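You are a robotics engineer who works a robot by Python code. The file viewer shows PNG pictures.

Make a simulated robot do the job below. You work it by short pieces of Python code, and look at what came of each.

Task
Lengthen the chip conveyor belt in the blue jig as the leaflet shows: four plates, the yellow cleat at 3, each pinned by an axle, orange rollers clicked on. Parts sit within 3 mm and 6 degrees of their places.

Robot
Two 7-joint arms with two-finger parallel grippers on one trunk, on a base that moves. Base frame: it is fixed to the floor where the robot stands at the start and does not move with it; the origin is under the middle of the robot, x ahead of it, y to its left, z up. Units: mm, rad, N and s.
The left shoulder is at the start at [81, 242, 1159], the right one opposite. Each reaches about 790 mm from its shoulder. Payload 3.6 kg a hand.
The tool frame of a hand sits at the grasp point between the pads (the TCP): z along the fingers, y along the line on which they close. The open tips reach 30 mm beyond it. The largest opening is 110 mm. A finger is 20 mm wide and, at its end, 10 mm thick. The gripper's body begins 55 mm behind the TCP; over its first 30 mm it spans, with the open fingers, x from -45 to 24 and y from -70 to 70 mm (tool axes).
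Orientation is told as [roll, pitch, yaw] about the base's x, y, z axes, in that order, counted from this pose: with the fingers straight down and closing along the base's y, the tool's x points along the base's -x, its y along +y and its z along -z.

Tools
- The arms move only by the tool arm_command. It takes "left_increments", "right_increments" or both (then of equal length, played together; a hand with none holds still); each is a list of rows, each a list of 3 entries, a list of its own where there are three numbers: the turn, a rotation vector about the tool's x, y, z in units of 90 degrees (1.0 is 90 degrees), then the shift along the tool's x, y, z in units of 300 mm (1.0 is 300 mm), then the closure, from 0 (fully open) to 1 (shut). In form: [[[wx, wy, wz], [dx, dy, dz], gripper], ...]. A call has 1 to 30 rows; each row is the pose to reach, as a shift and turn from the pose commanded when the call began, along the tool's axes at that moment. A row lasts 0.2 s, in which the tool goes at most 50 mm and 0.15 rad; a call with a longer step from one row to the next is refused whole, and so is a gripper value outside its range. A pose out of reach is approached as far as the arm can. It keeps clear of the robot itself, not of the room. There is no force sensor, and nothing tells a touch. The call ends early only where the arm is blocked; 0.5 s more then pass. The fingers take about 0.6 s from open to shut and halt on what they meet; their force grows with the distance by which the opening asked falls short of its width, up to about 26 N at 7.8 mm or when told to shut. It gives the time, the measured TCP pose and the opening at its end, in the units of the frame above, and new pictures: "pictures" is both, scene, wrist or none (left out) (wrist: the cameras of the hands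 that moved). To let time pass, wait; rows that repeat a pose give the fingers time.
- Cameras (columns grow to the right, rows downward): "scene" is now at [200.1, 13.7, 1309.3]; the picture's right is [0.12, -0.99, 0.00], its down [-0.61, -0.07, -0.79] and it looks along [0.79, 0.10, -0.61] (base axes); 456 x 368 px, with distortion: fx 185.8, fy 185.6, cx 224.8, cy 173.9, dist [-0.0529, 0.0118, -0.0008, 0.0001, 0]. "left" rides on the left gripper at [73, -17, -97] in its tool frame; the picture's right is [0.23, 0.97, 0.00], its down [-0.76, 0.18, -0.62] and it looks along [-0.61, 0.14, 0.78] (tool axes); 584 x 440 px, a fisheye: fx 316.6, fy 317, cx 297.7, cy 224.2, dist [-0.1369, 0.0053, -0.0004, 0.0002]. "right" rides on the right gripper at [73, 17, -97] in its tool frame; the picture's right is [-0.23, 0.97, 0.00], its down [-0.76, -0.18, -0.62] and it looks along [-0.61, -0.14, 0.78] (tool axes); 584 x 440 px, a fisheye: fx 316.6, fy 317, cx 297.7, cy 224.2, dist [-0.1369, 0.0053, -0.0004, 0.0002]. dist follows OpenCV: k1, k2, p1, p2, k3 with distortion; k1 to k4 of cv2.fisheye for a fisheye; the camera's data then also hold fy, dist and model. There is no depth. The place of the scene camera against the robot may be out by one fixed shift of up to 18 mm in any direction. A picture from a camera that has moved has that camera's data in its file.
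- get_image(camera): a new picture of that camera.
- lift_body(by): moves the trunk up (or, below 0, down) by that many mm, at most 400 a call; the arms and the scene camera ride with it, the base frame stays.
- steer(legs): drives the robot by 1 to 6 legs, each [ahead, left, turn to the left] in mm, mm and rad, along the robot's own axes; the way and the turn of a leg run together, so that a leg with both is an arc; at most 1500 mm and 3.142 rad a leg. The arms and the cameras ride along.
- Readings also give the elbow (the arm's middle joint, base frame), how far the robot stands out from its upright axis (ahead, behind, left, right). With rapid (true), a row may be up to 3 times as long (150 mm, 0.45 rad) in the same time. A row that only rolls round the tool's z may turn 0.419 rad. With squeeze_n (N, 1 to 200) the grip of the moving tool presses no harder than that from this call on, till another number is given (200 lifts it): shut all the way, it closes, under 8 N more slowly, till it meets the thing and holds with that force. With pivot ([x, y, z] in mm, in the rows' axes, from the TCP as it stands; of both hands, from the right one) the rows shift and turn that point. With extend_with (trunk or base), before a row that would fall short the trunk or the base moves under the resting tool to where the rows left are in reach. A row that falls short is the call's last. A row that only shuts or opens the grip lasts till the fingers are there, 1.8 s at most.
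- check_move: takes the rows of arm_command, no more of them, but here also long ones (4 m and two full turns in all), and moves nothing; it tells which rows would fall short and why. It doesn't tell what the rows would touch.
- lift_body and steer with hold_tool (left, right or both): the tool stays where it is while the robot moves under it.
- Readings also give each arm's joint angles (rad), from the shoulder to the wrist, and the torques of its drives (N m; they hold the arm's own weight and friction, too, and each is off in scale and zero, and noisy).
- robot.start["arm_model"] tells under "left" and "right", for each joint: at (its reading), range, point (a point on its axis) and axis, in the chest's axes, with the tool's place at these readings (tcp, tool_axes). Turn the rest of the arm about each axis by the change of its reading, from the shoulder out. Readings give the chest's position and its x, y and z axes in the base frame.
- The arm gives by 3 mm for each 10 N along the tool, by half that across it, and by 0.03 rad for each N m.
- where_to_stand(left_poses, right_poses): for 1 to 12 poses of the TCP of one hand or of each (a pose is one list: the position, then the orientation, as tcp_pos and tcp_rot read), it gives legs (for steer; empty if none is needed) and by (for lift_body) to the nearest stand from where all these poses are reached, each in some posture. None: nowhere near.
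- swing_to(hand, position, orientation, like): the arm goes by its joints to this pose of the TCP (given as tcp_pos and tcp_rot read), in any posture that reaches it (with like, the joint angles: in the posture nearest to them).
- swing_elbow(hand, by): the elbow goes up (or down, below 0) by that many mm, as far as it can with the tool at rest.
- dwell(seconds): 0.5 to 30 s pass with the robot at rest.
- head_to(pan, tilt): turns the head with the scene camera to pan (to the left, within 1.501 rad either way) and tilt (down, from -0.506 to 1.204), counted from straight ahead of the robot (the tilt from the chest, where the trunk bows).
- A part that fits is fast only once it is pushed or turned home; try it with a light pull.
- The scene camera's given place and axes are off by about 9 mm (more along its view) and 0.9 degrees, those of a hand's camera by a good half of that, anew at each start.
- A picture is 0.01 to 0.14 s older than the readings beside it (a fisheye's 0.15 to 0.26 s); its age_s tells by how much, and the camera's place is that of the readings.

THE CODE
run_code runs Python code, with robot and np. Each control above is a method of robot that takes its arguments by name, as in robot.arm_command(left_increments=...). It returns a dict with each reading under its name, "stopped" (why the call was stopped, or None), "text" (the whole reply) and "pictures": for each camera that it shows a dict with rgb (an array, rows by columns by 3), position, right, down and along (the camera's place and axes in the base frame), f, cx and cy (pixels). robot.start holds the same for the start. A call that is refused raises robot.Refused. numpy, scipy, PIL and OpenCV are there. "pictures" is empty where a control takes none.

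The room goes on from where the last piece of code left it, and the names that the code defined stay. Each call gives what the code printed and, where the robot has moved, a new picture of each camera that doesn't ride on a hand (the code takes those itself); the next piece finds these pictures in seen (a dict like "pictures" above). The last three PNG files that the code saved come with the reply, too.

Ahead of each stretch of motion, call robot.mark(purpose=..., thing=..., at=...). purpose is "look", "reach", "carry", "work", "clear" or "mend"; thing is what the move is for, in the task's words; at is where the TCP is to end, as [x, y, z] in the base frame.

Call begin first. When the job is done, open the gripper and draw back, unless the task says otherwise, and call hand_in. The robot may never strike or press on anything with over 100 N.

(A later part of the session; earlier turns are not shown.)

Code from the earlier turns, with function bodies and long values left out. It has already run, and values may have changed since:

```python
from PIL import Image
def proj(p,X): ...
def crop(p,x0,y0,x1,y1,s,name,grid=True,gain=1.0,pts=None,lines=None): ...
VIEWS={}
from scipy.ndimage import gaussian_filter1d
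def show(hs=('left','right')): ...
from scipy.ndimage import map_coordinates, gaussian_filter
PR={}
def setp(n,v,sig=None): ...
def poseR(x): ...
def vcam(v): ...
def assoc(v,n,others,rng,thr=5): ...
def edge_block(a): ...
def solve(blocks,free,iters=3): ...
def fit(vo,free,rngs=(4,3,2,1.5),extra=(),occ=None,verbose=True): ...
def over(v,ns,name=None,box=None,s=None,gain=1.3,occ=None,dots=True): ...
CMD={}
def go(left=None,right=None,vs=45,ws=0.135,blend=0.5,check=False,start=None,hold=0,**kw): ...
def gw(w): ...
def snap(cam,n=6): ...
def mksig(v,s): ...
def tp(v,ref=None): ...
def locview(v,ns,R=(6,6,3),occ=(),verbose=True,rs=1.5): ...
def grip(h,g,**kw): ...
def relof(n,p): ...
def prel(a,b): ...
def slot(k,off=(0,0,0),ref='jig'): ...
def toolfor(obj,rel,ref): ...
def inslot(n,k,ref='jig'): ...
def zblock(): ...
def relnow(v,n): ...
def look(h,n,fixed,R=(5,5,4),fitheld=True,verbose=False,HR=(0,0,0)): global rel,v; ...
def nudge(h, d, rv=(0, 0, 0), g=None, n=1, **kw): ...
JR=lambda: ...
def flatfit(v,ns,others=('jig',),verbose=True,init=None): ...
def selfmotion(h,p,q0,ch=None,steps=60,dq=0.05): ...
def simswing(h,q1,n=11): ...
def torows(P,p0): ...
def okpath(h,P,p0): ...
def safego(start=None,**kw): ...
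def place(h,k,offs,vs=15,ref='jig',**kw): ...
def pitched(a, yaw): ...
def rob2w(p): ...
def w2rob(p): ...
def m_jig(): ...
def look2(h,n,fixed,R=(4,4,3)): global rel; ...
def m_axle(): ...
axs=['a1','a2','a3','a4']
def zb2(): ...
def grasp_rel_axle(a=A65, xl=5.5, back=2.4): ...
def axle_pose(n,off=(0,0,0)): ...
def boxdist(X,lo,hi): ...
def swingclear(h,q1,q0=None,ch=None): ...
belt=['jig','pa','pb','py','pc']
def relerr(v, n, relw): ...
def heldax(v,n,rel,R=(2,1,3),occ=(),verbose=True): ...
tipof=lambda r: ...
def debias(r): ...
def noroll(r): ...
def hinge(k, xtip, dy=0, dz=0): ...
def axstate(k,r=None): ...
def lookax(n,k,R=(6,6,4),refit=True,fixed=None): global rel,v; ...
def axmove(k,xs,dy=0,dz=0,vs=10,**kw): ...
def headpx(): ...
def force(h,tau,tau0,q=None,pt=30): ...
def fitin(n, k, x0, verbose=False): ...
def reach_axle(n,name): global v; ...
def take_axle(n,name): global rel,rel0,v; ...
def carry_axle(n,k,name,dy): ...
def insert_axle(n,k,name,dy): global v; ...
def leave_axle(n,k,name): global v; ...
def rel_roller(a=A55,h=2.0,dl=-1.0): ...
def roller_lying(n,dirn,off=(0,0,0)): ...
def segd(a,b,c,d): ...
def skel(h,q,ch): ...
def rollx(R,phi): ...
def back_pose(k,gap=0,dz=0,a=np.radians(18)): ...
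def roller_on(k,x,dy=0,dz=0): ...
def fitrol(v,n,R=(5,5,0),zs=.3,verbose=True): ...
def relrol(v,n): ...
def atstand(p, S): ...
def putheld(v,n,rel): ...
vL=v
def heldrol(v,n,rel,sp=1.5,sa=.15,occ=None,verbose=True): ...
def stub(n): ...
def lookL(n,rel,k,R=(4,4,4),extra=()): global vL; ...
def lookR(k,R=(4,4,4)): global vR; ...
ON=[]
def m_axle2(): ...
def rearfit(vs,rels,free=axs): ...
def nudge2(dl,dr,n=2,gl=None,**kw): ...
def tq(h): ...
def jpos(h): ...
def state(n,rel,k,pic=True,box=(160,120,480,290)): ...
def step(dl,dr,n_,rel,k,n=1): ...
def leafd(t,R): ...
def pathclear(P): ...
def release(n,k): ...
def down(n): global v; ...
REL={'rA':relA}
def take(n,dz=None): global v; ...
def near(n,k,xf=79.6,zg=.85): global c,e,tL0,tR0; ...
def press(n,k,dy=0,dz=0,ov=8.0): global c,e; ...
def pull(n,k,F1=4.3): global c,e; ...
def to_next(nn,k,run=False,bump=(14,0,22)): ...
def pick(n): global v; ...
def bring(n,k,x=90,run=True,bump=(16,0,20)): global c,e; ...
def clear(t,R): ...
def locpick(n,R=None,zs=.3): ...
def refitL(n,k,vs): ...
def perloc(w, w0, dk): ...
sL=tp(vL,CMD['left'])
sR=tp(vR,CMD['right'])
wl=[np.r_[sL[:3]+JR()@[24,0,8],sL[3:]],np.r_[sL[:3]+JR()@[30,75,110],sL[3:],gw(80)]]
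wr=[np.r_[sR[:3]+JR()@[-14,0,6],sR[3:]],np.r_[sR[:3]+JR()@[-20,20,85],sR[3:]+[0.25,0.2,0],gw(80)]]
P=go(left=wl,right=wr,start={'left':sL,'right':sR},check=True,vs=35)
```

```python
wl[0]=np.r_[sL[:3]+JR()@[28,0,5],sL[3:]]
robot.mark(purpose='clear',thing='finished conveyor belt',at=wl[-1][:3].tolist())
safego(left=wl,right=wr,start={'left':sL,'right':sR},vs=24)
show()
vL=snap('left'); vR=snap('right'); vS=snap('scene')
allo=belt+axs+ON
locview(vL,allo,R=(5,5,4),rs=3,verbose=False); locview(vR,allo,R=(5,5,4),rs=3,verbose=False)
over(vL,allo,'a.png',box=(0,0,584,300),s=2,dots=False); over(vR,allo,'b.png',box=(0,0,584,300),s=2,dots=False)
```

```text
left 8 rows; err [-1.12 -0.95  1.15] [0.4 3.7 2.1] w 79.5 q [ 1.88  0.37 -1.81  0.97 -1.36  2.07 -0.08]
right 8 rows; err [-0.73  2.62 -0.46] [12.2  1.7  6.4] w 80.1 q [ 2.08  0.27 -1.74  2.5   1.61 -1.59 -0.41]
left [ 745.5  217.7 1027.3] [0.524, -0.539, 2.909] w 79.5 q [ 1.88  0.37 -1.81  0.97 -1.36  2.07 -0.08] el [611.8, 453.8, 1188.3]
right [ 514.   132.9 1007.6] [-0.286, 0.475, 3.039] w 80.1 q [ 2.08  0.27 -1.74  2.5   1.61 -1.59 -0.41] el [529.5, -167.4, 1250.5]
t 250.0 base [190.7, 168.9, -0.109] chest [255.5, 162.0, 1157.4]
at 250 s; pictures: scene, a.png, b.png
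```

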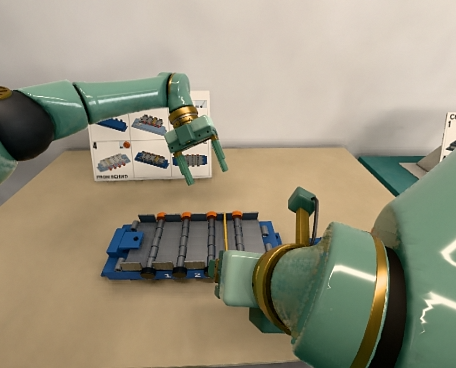

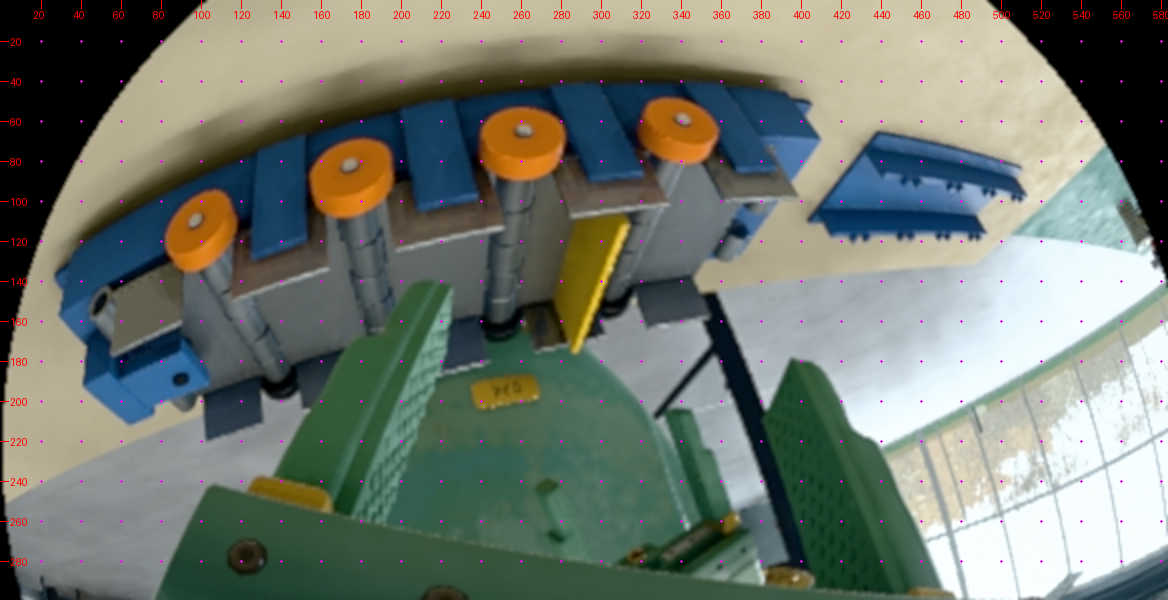

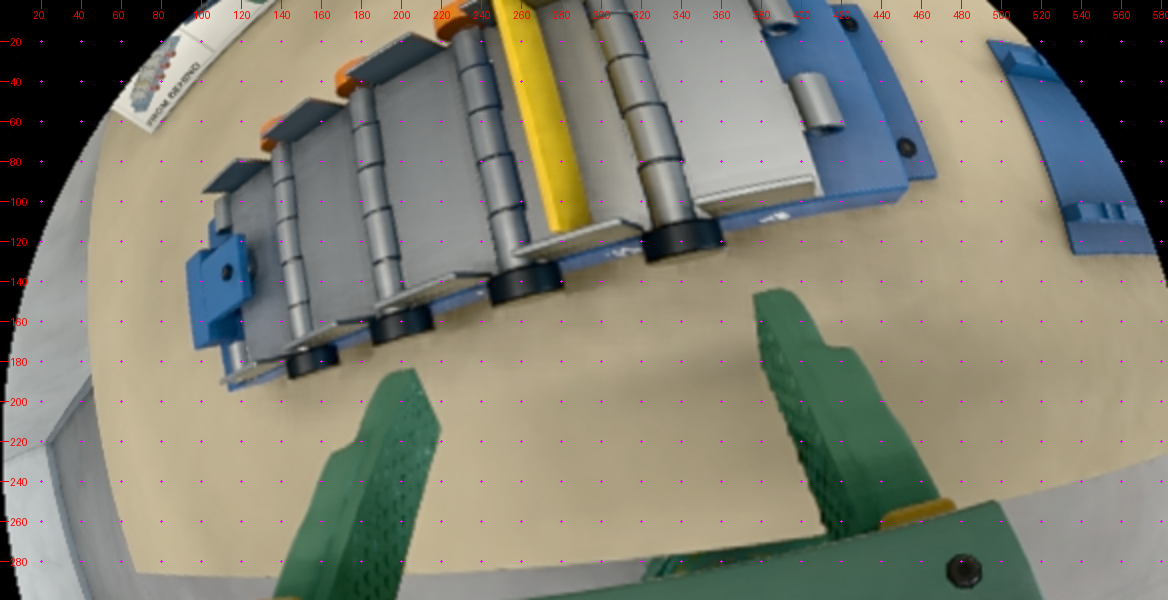

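```python
for n in belt[1:]: setp(n,PR[n],[3,3,1.5,.03,.03,.05])
for n in axs: setp(n,PR[n],[3,2,1,1e-6,.01,.02])
for n in ON: setp(n,PR[n],[3,2,1.5,1e-6,.06,.06])
for w in (vL,vR): mksig(w,[5]*3+[3]*3)
sd=fit({vL:allo,vR:allo},belt[1:]+axs+ON+['dv_'+vL,'dv_'+vR],(3,2,1.5,1.2),verbose=False)
for k,n in enumerate(belt[1:],1): inslot(n,k)
for k,n in enumerate(axs,1): print(n,'head',JR().T@(PR[n][:3]-PR['jig'][:3])-[0,31.75-63.5*k,0],'tip',stub(n)-[0,31.75-63.5*k,0])
for k,n in enumerate(ON,1): print(n,JR().T@(PR[n][:3]-PR['jig'][:3])-[0,31.75-63.5*k,0],'axis deg',np.degrees((JR().T@poseR(PR[n])[1][:,0])[1:]))
over(vL,allo,'a.png',box=(60,30,400,150),s=4); over(vR,allo,'b.png',box=(90,0,470,200),s=3)
crop(VIEWS['L127']['p'],0,0,260,330,4,'c.png',gain=1.0)
```

```text
pa vs place 1 [ 1.02  1.16 -0.46] deg [1.26 0.18 0.13]
pb vs place 2 [0.74 2.08 0.43] deg [0.22 0.27 0.09]
py vs place 3 [0.64 2.72 1.31] deg [ 0.48 -0.01  0.21]
pc vs place 4 [0.57 2.27 1.08] deg [-0.01 -0.17 -0.13]
a1 head [-59.66   0.33   0.16] tip [79.2  -0.41  0.12]
a2 head [-59.69   1.24   0.4 ] tip [79.16  0.4   0.58]
a3 head [-60.83   2.41  -0.03] tip [78.03  2.47 -0.24]
a4 head [-60.45   2.52   0.24] tip [78.4   1.13 -0.1 ]
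rA [72.09  0.46 -0.14] axis deg [-0.09 -1.47]
rB [72.05  1.33 -0.05] axis deg [-0.16 -1.28]
rC [71.78  2.06 -0.07] axis deg [ 1.53 -0.49]
rD [72.62  2.53  0.51] axis deg [ 0.67 -2.21]
at 250 s; pictures: a.png, b.png, c.png
```

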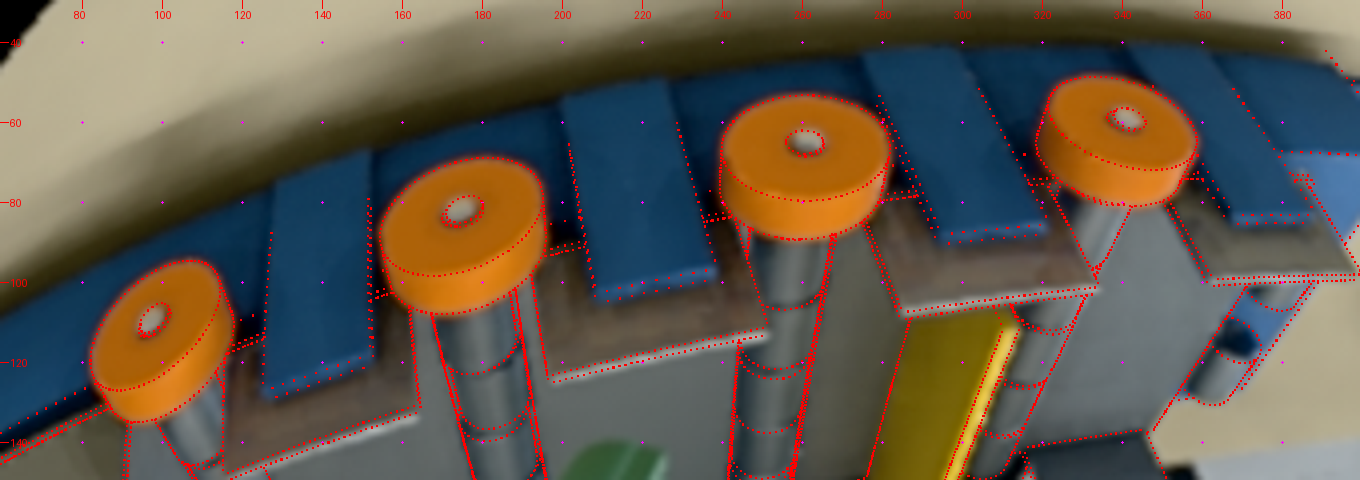

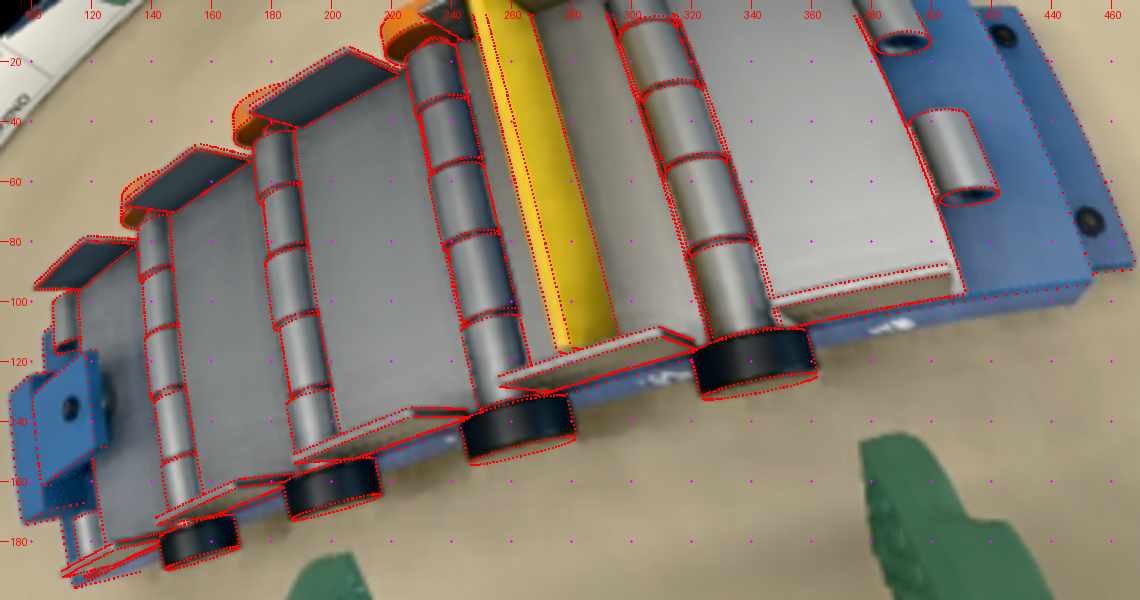

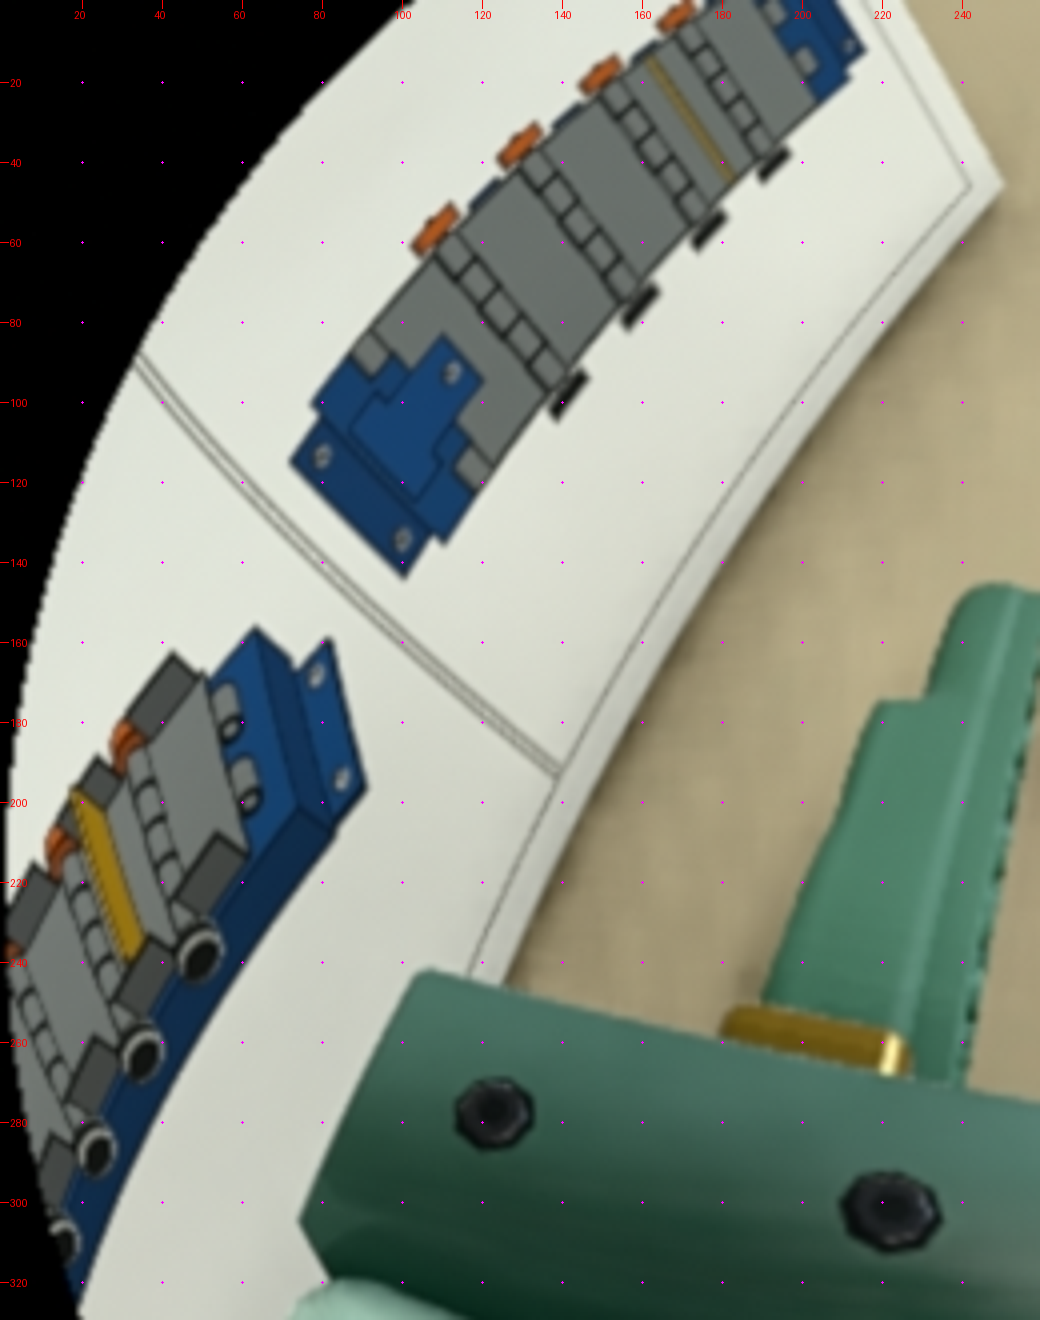

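```python
def flat(vs,occ=()):
    for k,n in enumerate(belt[1:],1):
        x=PR[n].copy(); x[:3]=slot(k)[0]+JR()@[.8,1,0]; x[5]=PR['jig'][5]; x[3:5]=0; setp(n,x,[2,2,.02,.0003,.0003,.02])
    for w in vs: mksig(w,[5]*3+[3]*3)
    for rg in (3,2,1.5,1.2):
        As=[a for w in vs for m in belt for a in [assoc(w,m,allo,rg)] if a is not None and len(a['PI'])]
        sd=solve([edge_block(a) for a in As],belt[1:]+['dv_'+w for w in vs],2)
    print(vs,[(JR().T@(PR[n][:3]-slot(k)[0]))[:2].round(2).tolist()+[round(sd[n][1],2)] for k,n in enumerate(belt[1:],1)])
print(vL,vR)
for vs in (['R89'],['L93'],['L127'],['L142'],['R159'],['R167'],[vL],[vR],[vL,vR]): 
    try: flat(vs)
    except Exception as ex: print(vs,ex)
over(vL,belt,'a.png',box=(180,30,420,150),s=6,occ=allo); over(vR,belt,'b.png',box=(220,0,470,160),s=5,occ=allo)
```

```text
L168 R169
['R89'] [[0.52, 0.82, np.float64(0.2)], [0.53, 1.49, np.float64(0.16)], [0.39, 1.81, np.float64(0.14)], [-0.08, 1.36, np.float64(0.12)]]
['L93'] [[0.58, 0.4, np.float64(0.13)], [-0.31, 0.64, np.float64(0.23)], [-1.04, 0.19, np.float64(0.31)], [-0.86, 0.36, np.float64(0.5)]]
['L127'] [[1.67, 1.09, np.float64(0.22)], [0.33, 0.91, np.float64(0.27)], [0.29, 1.37, np.float64(0.43)], [-0.73, 0.19, np.float64(0.76)]]
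['L142'] [[0.8, 1.0, np.float64(2.0)], [-0.35, -0.49, np.float64(0.41)], [-0.74, 0.9, np.float64(0.26)], [-1.17, 0.37, np.float64(0.23)]]
['R159'] [[0.32, 0.61, np.float64(0.27)], [0.28, 2.54, np.float64(0.22)], [0.38, 3.35, np.float64(0.15)], [0.96, 2.01, np.float64(0.12)]]
['R167'] [[0.29, -2.5, np.float64(0.28)], [0.44, 2.59, np.float64(0.25)], [0.33, 3.63, np.float64(0.14)], [0.68, 2.66, np.float64(0.11)]]
['L168'] [[0.19, 1.1, np.float64(0.11)], [1.14, 1.76, np.float64(0.11)], [-1.2, 1.43, np.float64(0.11)], [-1.18, 0.82, np.float64(0.19)]]
['R169'] [[0.92, 0.63, np.float64(0.18)], [0.95, 2.91, np.float64(0.17)], [0.97, 3.43, np.float64(0.16)], [0.84, 2.68, np.float64(0.14)]]
['L168', 'R169'] [[0.83, 0.8, np.float64(0.09)], [0.8, 2.09, np.float64(0.09)], [0.72, 1.56, np.float64(0.09)], [0.71, 2.35, np.float64(0.1)]]
at 250 s; pictures: a.png, b.png
```

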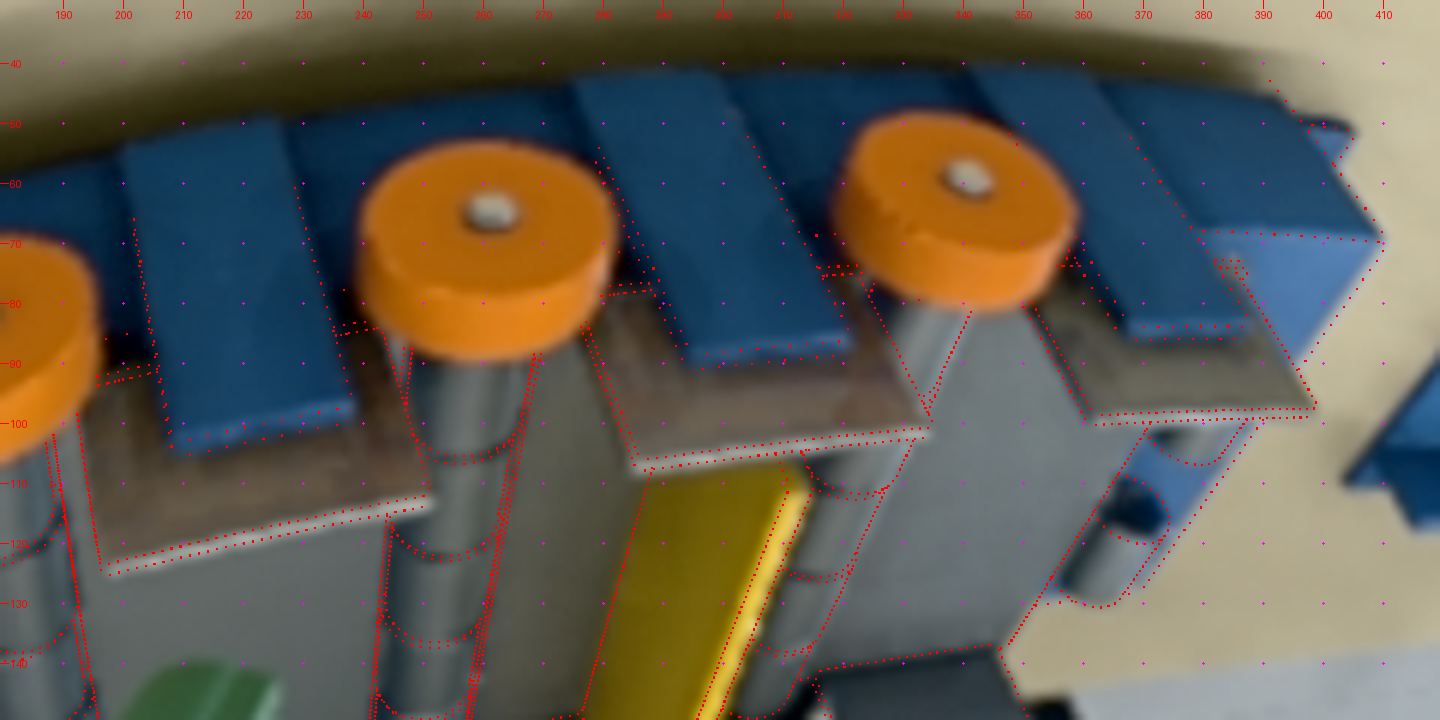

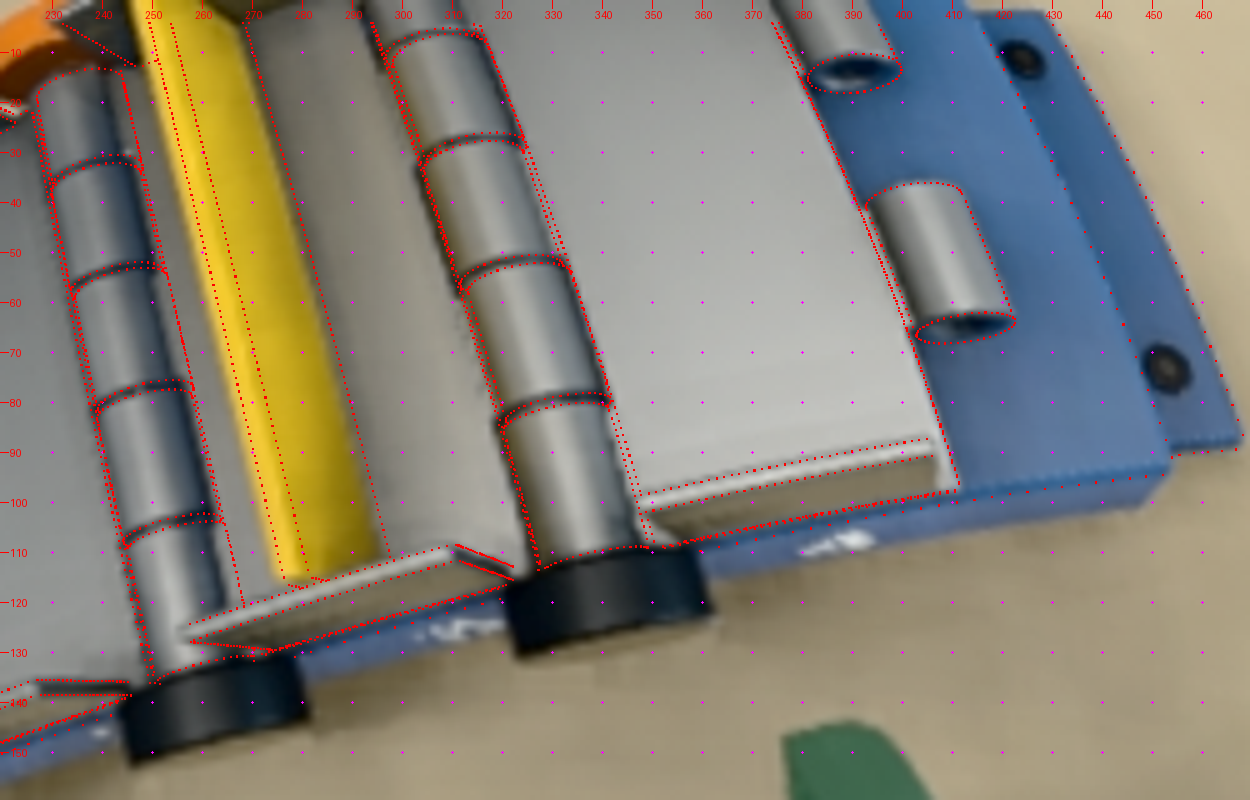

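```python
def rect(w,k,xs,us):
    q=vcam(w); cj=JR().T@(q['position']-PR['jig'][:3]); y0=31.75-63.5*k
    d=np.array([0,cj[1]-y0,cj[2]]); d/=np.linalg.norm(d); u=np.array([0,d[2],-d[1]])
    Xx,Uu=np.meshgrid(xs,us,indexing='ij'); Pj=np.c_[Xx.ravel(),np.full(Xx.size,y0),np.zeros(Xx.size)]+Uu.ravel()[:,None]*u
    uv=proj(q,PR['jig'][:3]+Pj@JR().T); im=VIEWS[w]['p']['rgb'].astype(float)
    o=np.stack([map_coordinates(im[...,c],[uv[:,1],uv[:,0]],order=3,mode='constant') for c in range(3)],-1).reshape(len(xs),len(us),3)
    return o,d[2]
xs=np.arange(75,-75,-.5); us=np.arange(16,-16,-.125)
def sheet(vs,name):
    rows=[np.hstack([np.pad(np.repeat(rect(w,k,xs,us)[0],1,0),((2,2),(3,3),(0,0))) for k in(1,2,3,4)]) for w in vs]
    Image.fromarray(np.clip(np.vstack(rows)*1.25,0,255).astype(np.uint8)).save(name)
for w in ('R89','R159','R167','R169','L168'):
    for k,n in enumerate(belt[1:],1): PR[n][:3]=slot(k)[0]+JR()@[.8,1.3,0]
    locview(w,belt,R=(2,2,2),rs=3,verbose=False,occ=axs+ON)
sheet(['R89','R167','R169','L168'],'a.png'); sheet(['R95','R131','R146','R159'],'b.png')
```

```text
at 250 s; pictures: a.png, b.png
```

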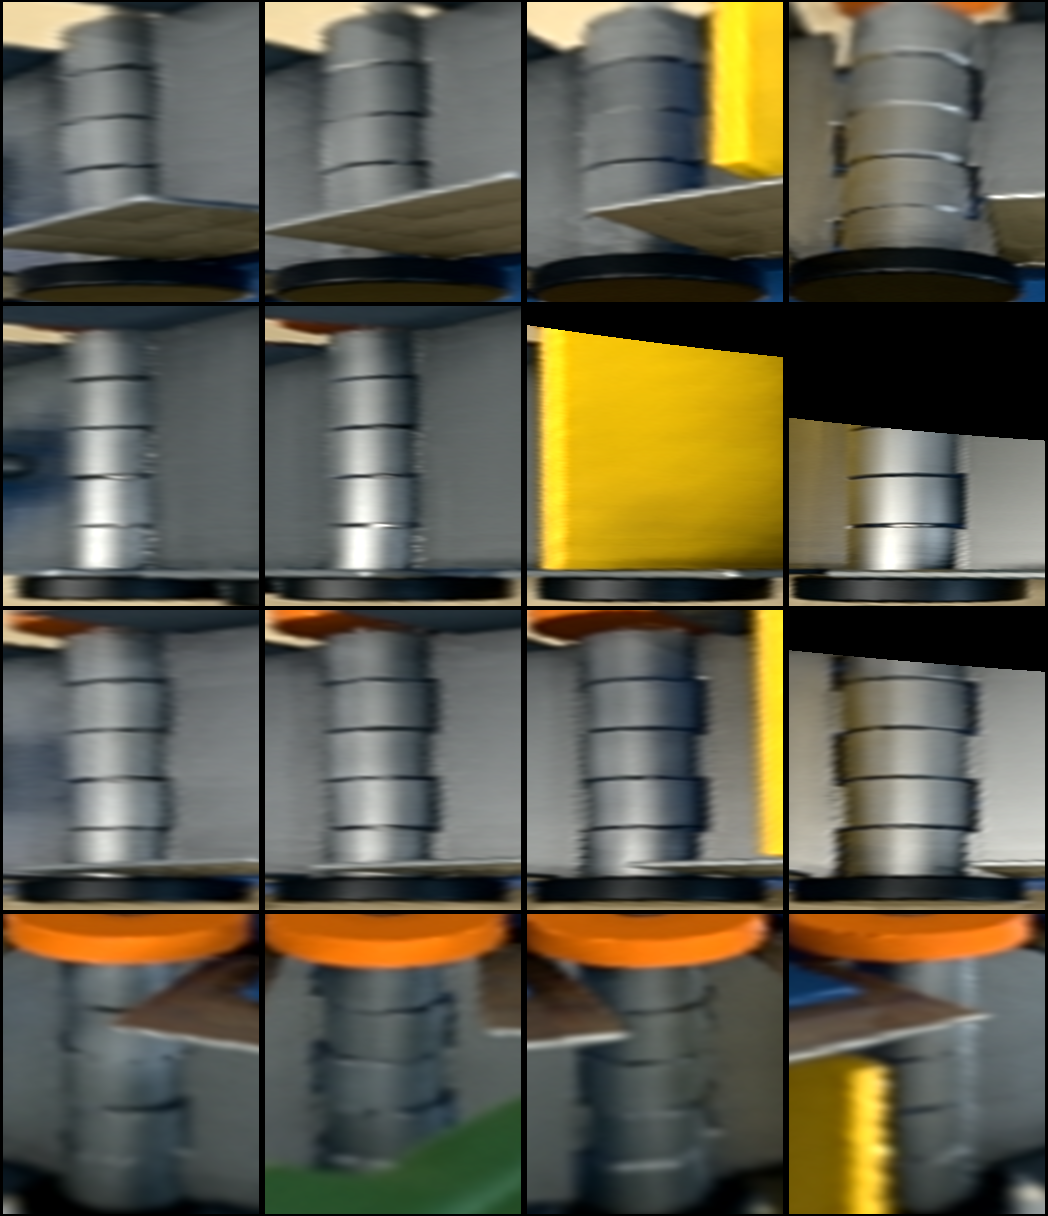

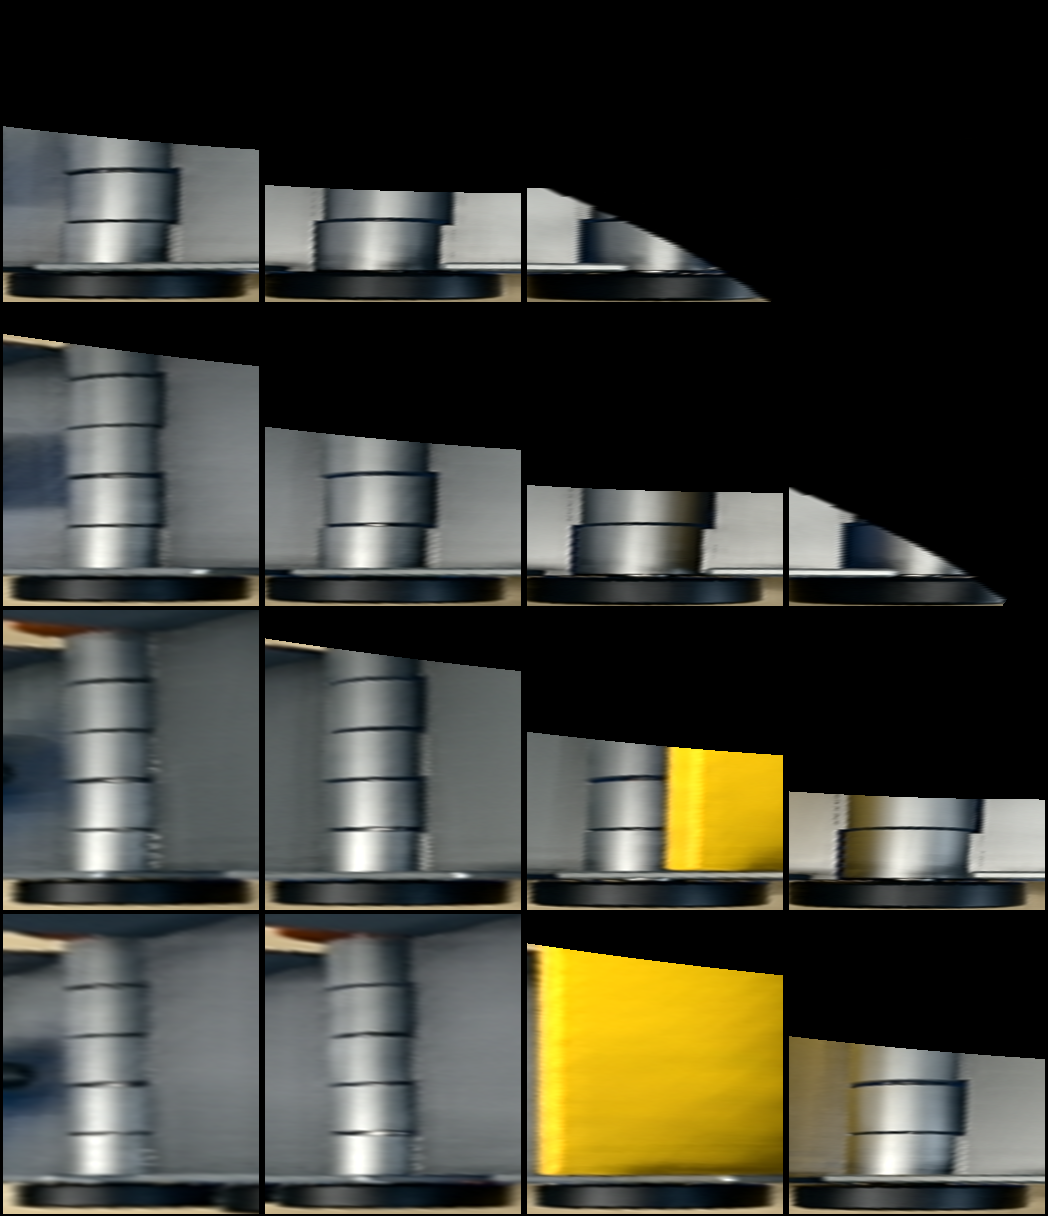

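```python
def steps(w,k,lim=4.5):
    xs=np.arange(60,-60,-.25); us=np.arange(10,-10,-.05); o,cz=rect(w,k,xs,us); g=o.mean(2)
    cen=gaussian_filter1d(g[:,np.abs(us)<2.5].mean(1),1.5); res=[]
    for b,sg in((36.2,1),(12.1,-1),(-12.1,1),(-36.2,-1)):  # sg=+1: plate k lies at greater x
        m=np.abs(xs-b-1.5)<6.5
        if g[m][:,200].min()<3: res.append(np.nan); continue
        hp=cen-gaussian_filter1d(cen,10); xb=xs[m][hp[m].argmin()]
        A=g[(xs>xb+3)&(xs<xb+11)].mean(0); Bq=g[(xs<xb-3)&(xs>xb-11)].mean(0)
        if sg<0: A,Bq=Bq,A   # A: plate k, Bq: plate k-1
        mm=np.abs(us-0.8)<lim; sh=np.arange(-2.5,2.51,.02); sc=[]
        for s in sh:
            a=np.interp(us[mm]+s/2,us[::-1],A[::-1]); bb=np.interp(us[mm]-s/2,us[::-1],Bq[::-1]); sc.append(np.corrcoef(a,bb)[0,1])
        j=int(np.argmax(sc)); res.append(sh[j]/cz if sc[j]>.9 else np.nan)
    return np.round(res,2),round(cz,2)
for w in ('R89','R95','R111','R125','R131','R141','R146','R154','R159','R167','R169'):
    print(w,*['| %s %s'%steps(w,k) for k in(1,2,3,4)])
```

```text
R89 | [1.12 0.35 0.73  nan] 0.52 | [0.64 0.94 1.07  nan] 0.66 | [1.24 0.55 0.17  nan] 0.84 | [-0.18 -0.04 -0.06   nan] 0.99
R95 | [ nan  nan 0.66 1.16] 0.79 | [ nan  nan  nan 1.22] 0.98 | [nan nan nan nan] 0.94 | [nan nan nan nan] 0.73
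R111 | [ nan  nan 0.6  1.11] 0.8 | [nan nan nan 1.1] 0.98 | [nan nan nan nan] 0.93 | [nan nan nan nan] 0.71
R125 | [ nan  nan 0.45 1.13] 0.8 | [ nan  nan  nan 1.14] 0.98 | [nan nan nan nan] 0.93 | [nan nan nan nan] 0.72
R131 | [1.07 0.77 0.67 0.97] 0.6 | [ nan  nan 0.58 1.26] 0.79 | [ nan  nan  nan 0.61] 0.98 | [nan nan nan nan] 0.93
R141 | [1.05 0.91 0.91 0.98] 0.59 | [ nan  nan 0.53 1.04] 0.79 | [ nan  nan  nan 0.55] 0.98 | [nan nan nan nan] 0.93
R146 | [1.35 0.78 1.22 1.26] 0.46 | [0.98 0.84 0.78 1.05] 0.59 | [ nan  nan 0.05 0.23] 0.79 | [ nan  nan  nan 0.43] 0.98
R154 | [1.   0.91 0.91 1.  ] 0.46 | [1.31 1.14 0.9  1.27] 0.6 | [ nan  nan 0.   0.23] 0.79 | [ nan  nan  nan 0.33] 0.98
R159 | [0.81 0.43 1.25 0.97] 0.37 | [1.39 0.87 1.09 0.96] 0.46 | [-0.74  0.47  4.2   4.2 ] 0.59 | [  nan   nan -0.33  0.4 ] 0.79
R167 | [0.8  0.8  0.8  1.17] 0.37 | [1.03 0.86 0.99 1.03] 0.46 | [ 0.23  1.6  -2.43  2.93] 0.6 | [  nan   nan -0.1   0.28] 0.8
R169 | [0.79 0.85 0.97 0.79] 0.68 | [0.84 0.74 0.79 0.74] 0.79 | [0.62 0.53 0.67 0.4 ] 0.9 | [ 2.18 -0.2   0.08  0.26] 0.98
at 250 s; pictures: none, as the robot has not moved
```

```python
def leafrect(w,s0,s1,t0,t1,res=.25):
    e1=np.array([41,-420,0.]); e1/=np.linalg.norm(e1); ch_=np.array([-e1[1],e1[0],0]); e2=np.sin(np.pi/6)*ch_+np.cos(np.pi/6)*np.array([0,0,1.])
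    S,T=np.meshgrid(np.arange(s0,s1,res),np.arange(t1,t0,-res)); X=np.array([877,634,847.2])+S.ravel()[:,None]*e1+T.ravel()[:,None]*e2
    uv=proj(vcam(w),X); im=VIEWS[w]['p']['rgb'].astype(float)
    return np.clip(np.stack([map_coordinates(im[...,c],[uv[:,1],uv[:,0]],order=3) for c in range(3)],-1),0,255).reshape(*S.shape,3).astype(np.uint8)
for w,f in(('L127','a.png'),('L128','b.png'),('L129','c.png')): Image.fromarray(leafrect(w,270,425,20,120,.125)).save(f)
```

```text
at 250 s; pictures: a.png, b.png, c.png
```

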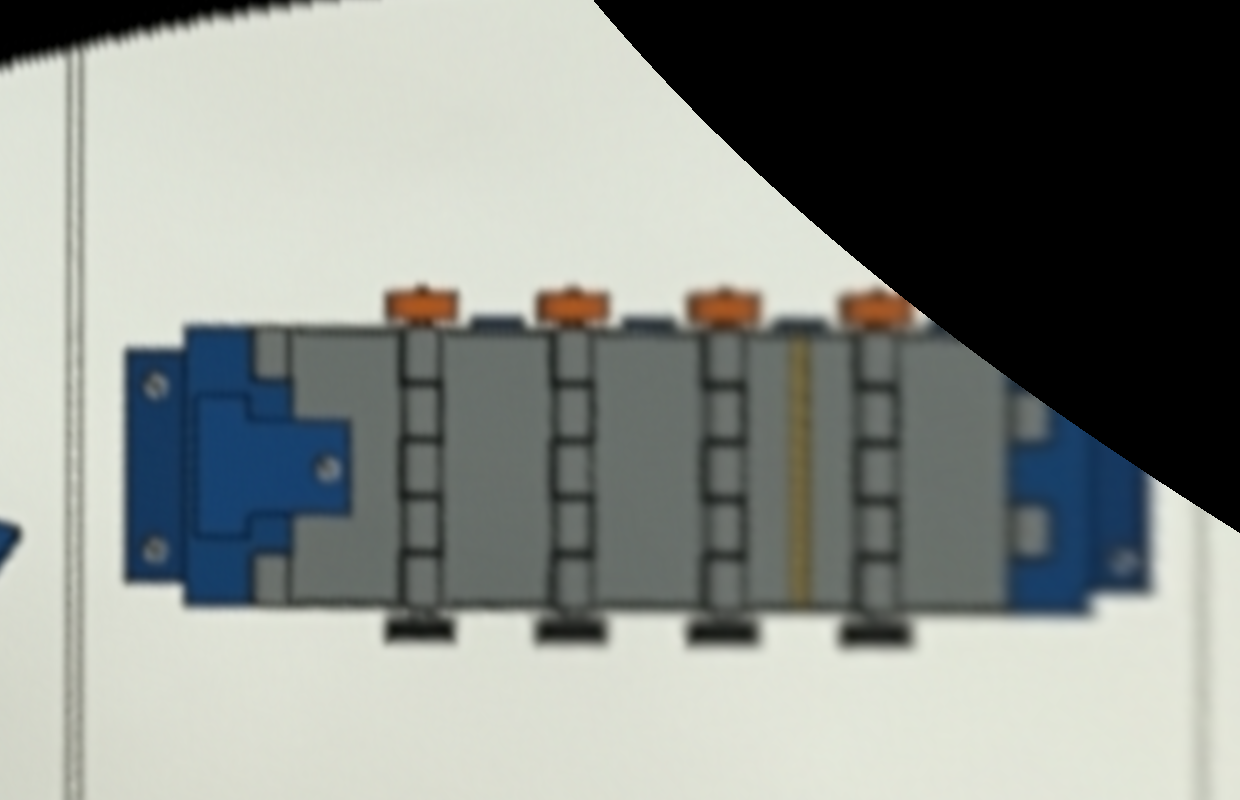

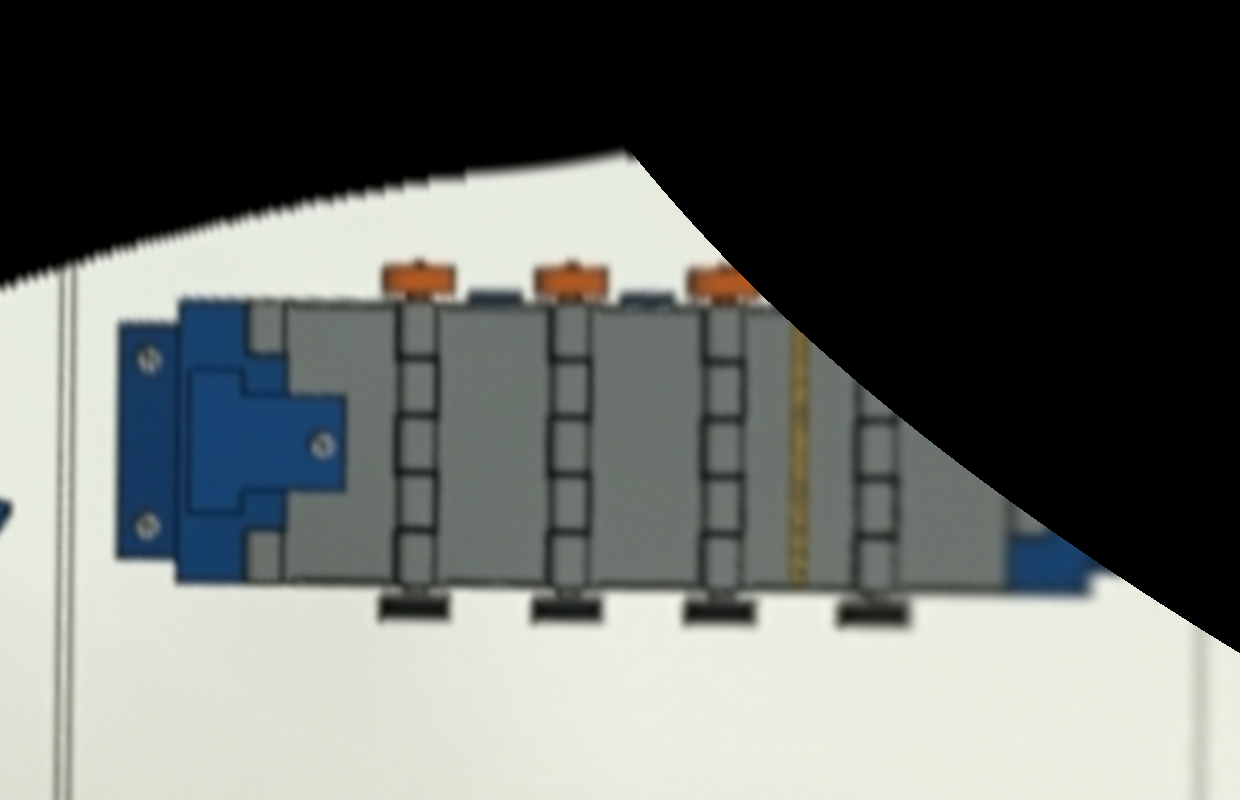

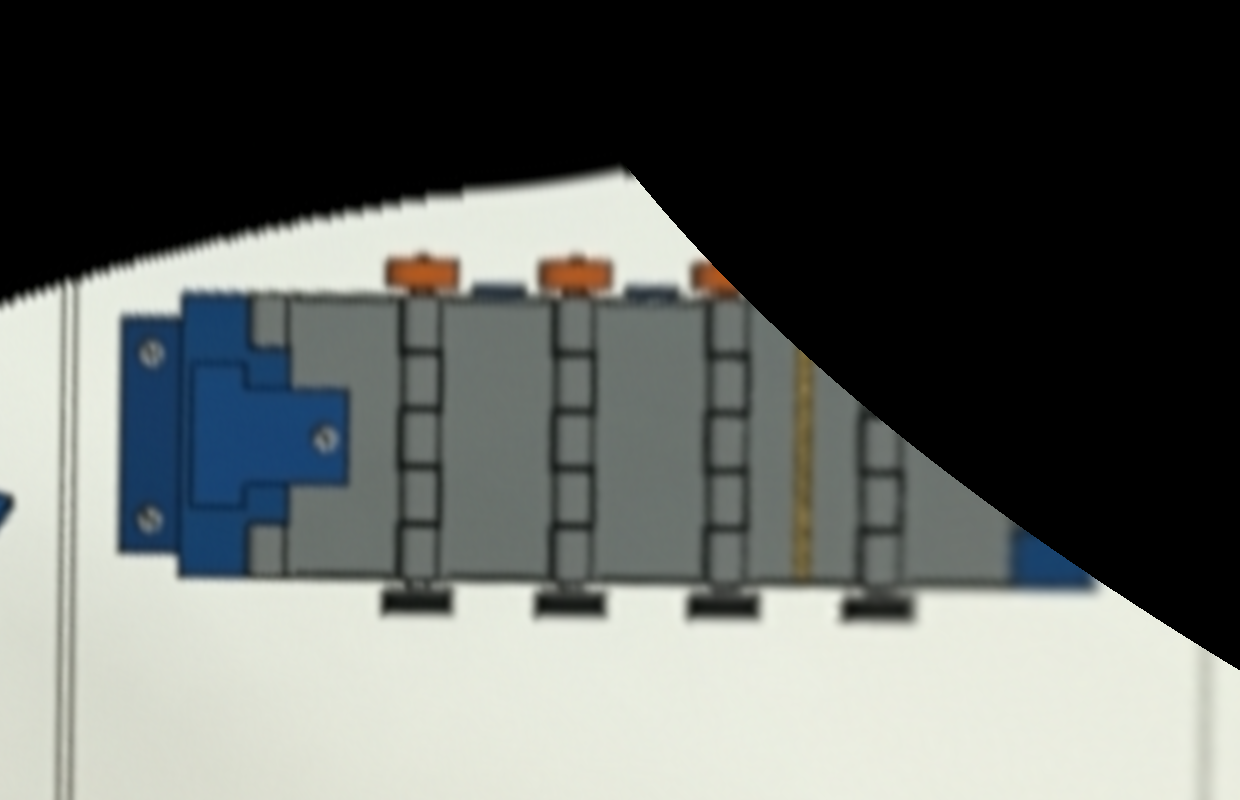

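```python
Image.fromarray(leafrect('L127',150,285,15,115,.125)).save('a.png')
A=leafrect('L129',310,350,36,94,.05); Bq=leafrect('L127',310,350,33,91,.05)
Image.fromarray(np.hstack([A,Bq])).save('b.png')
def toprect(w,x0,x1,y0,y1,z=0,res=.1):
    Xx,Yy=np.meshgrid(np.arange(x1,x0,-res),np.arange(y1,y0,-res),indexing='ij'); X=PR['jig'][:3]+np.c_[Xx.ravel(),Yy.ravel(),np.full(Xx.size,z)]@JR().T
    uv=proj(vcam(w),X); im=VIEWS[w]['p']['rgb'].astype(float)
    return np.clip(np.stack([map_coordinates(im[...,c],[uv[:,1],uv[:,0]],order=3) for c in range(3)],-1),0,255).reshape(*Xx.shape,3)
def gam(a): return (255*(a/255)**.6).astype(np.uint8)
Image.fromarray(np.vstack([np.hstack([gam(toprect('R146',-85,-45,-250,-195)),gam(toprect('R131',-85,-45,-186,-131))]),np.hstack([gam(toprect('R169',-85,-45,-250,-195)),gam(toprect('R169',-85,-45,-186,-131))])])).save('c.png')
for w in('R146','R131','R169'): print(w,JR().T@(vcam(w)['position']-PR['jig'][:3]))
```

```text
R146 [ -60.57 -245.43  110.68]
R131 [ -59.01 -179.66  110.16]
R169 [ -95.14 -263.36  215.89]
at 250 s; pictures: a.png, b.png, c.png
```

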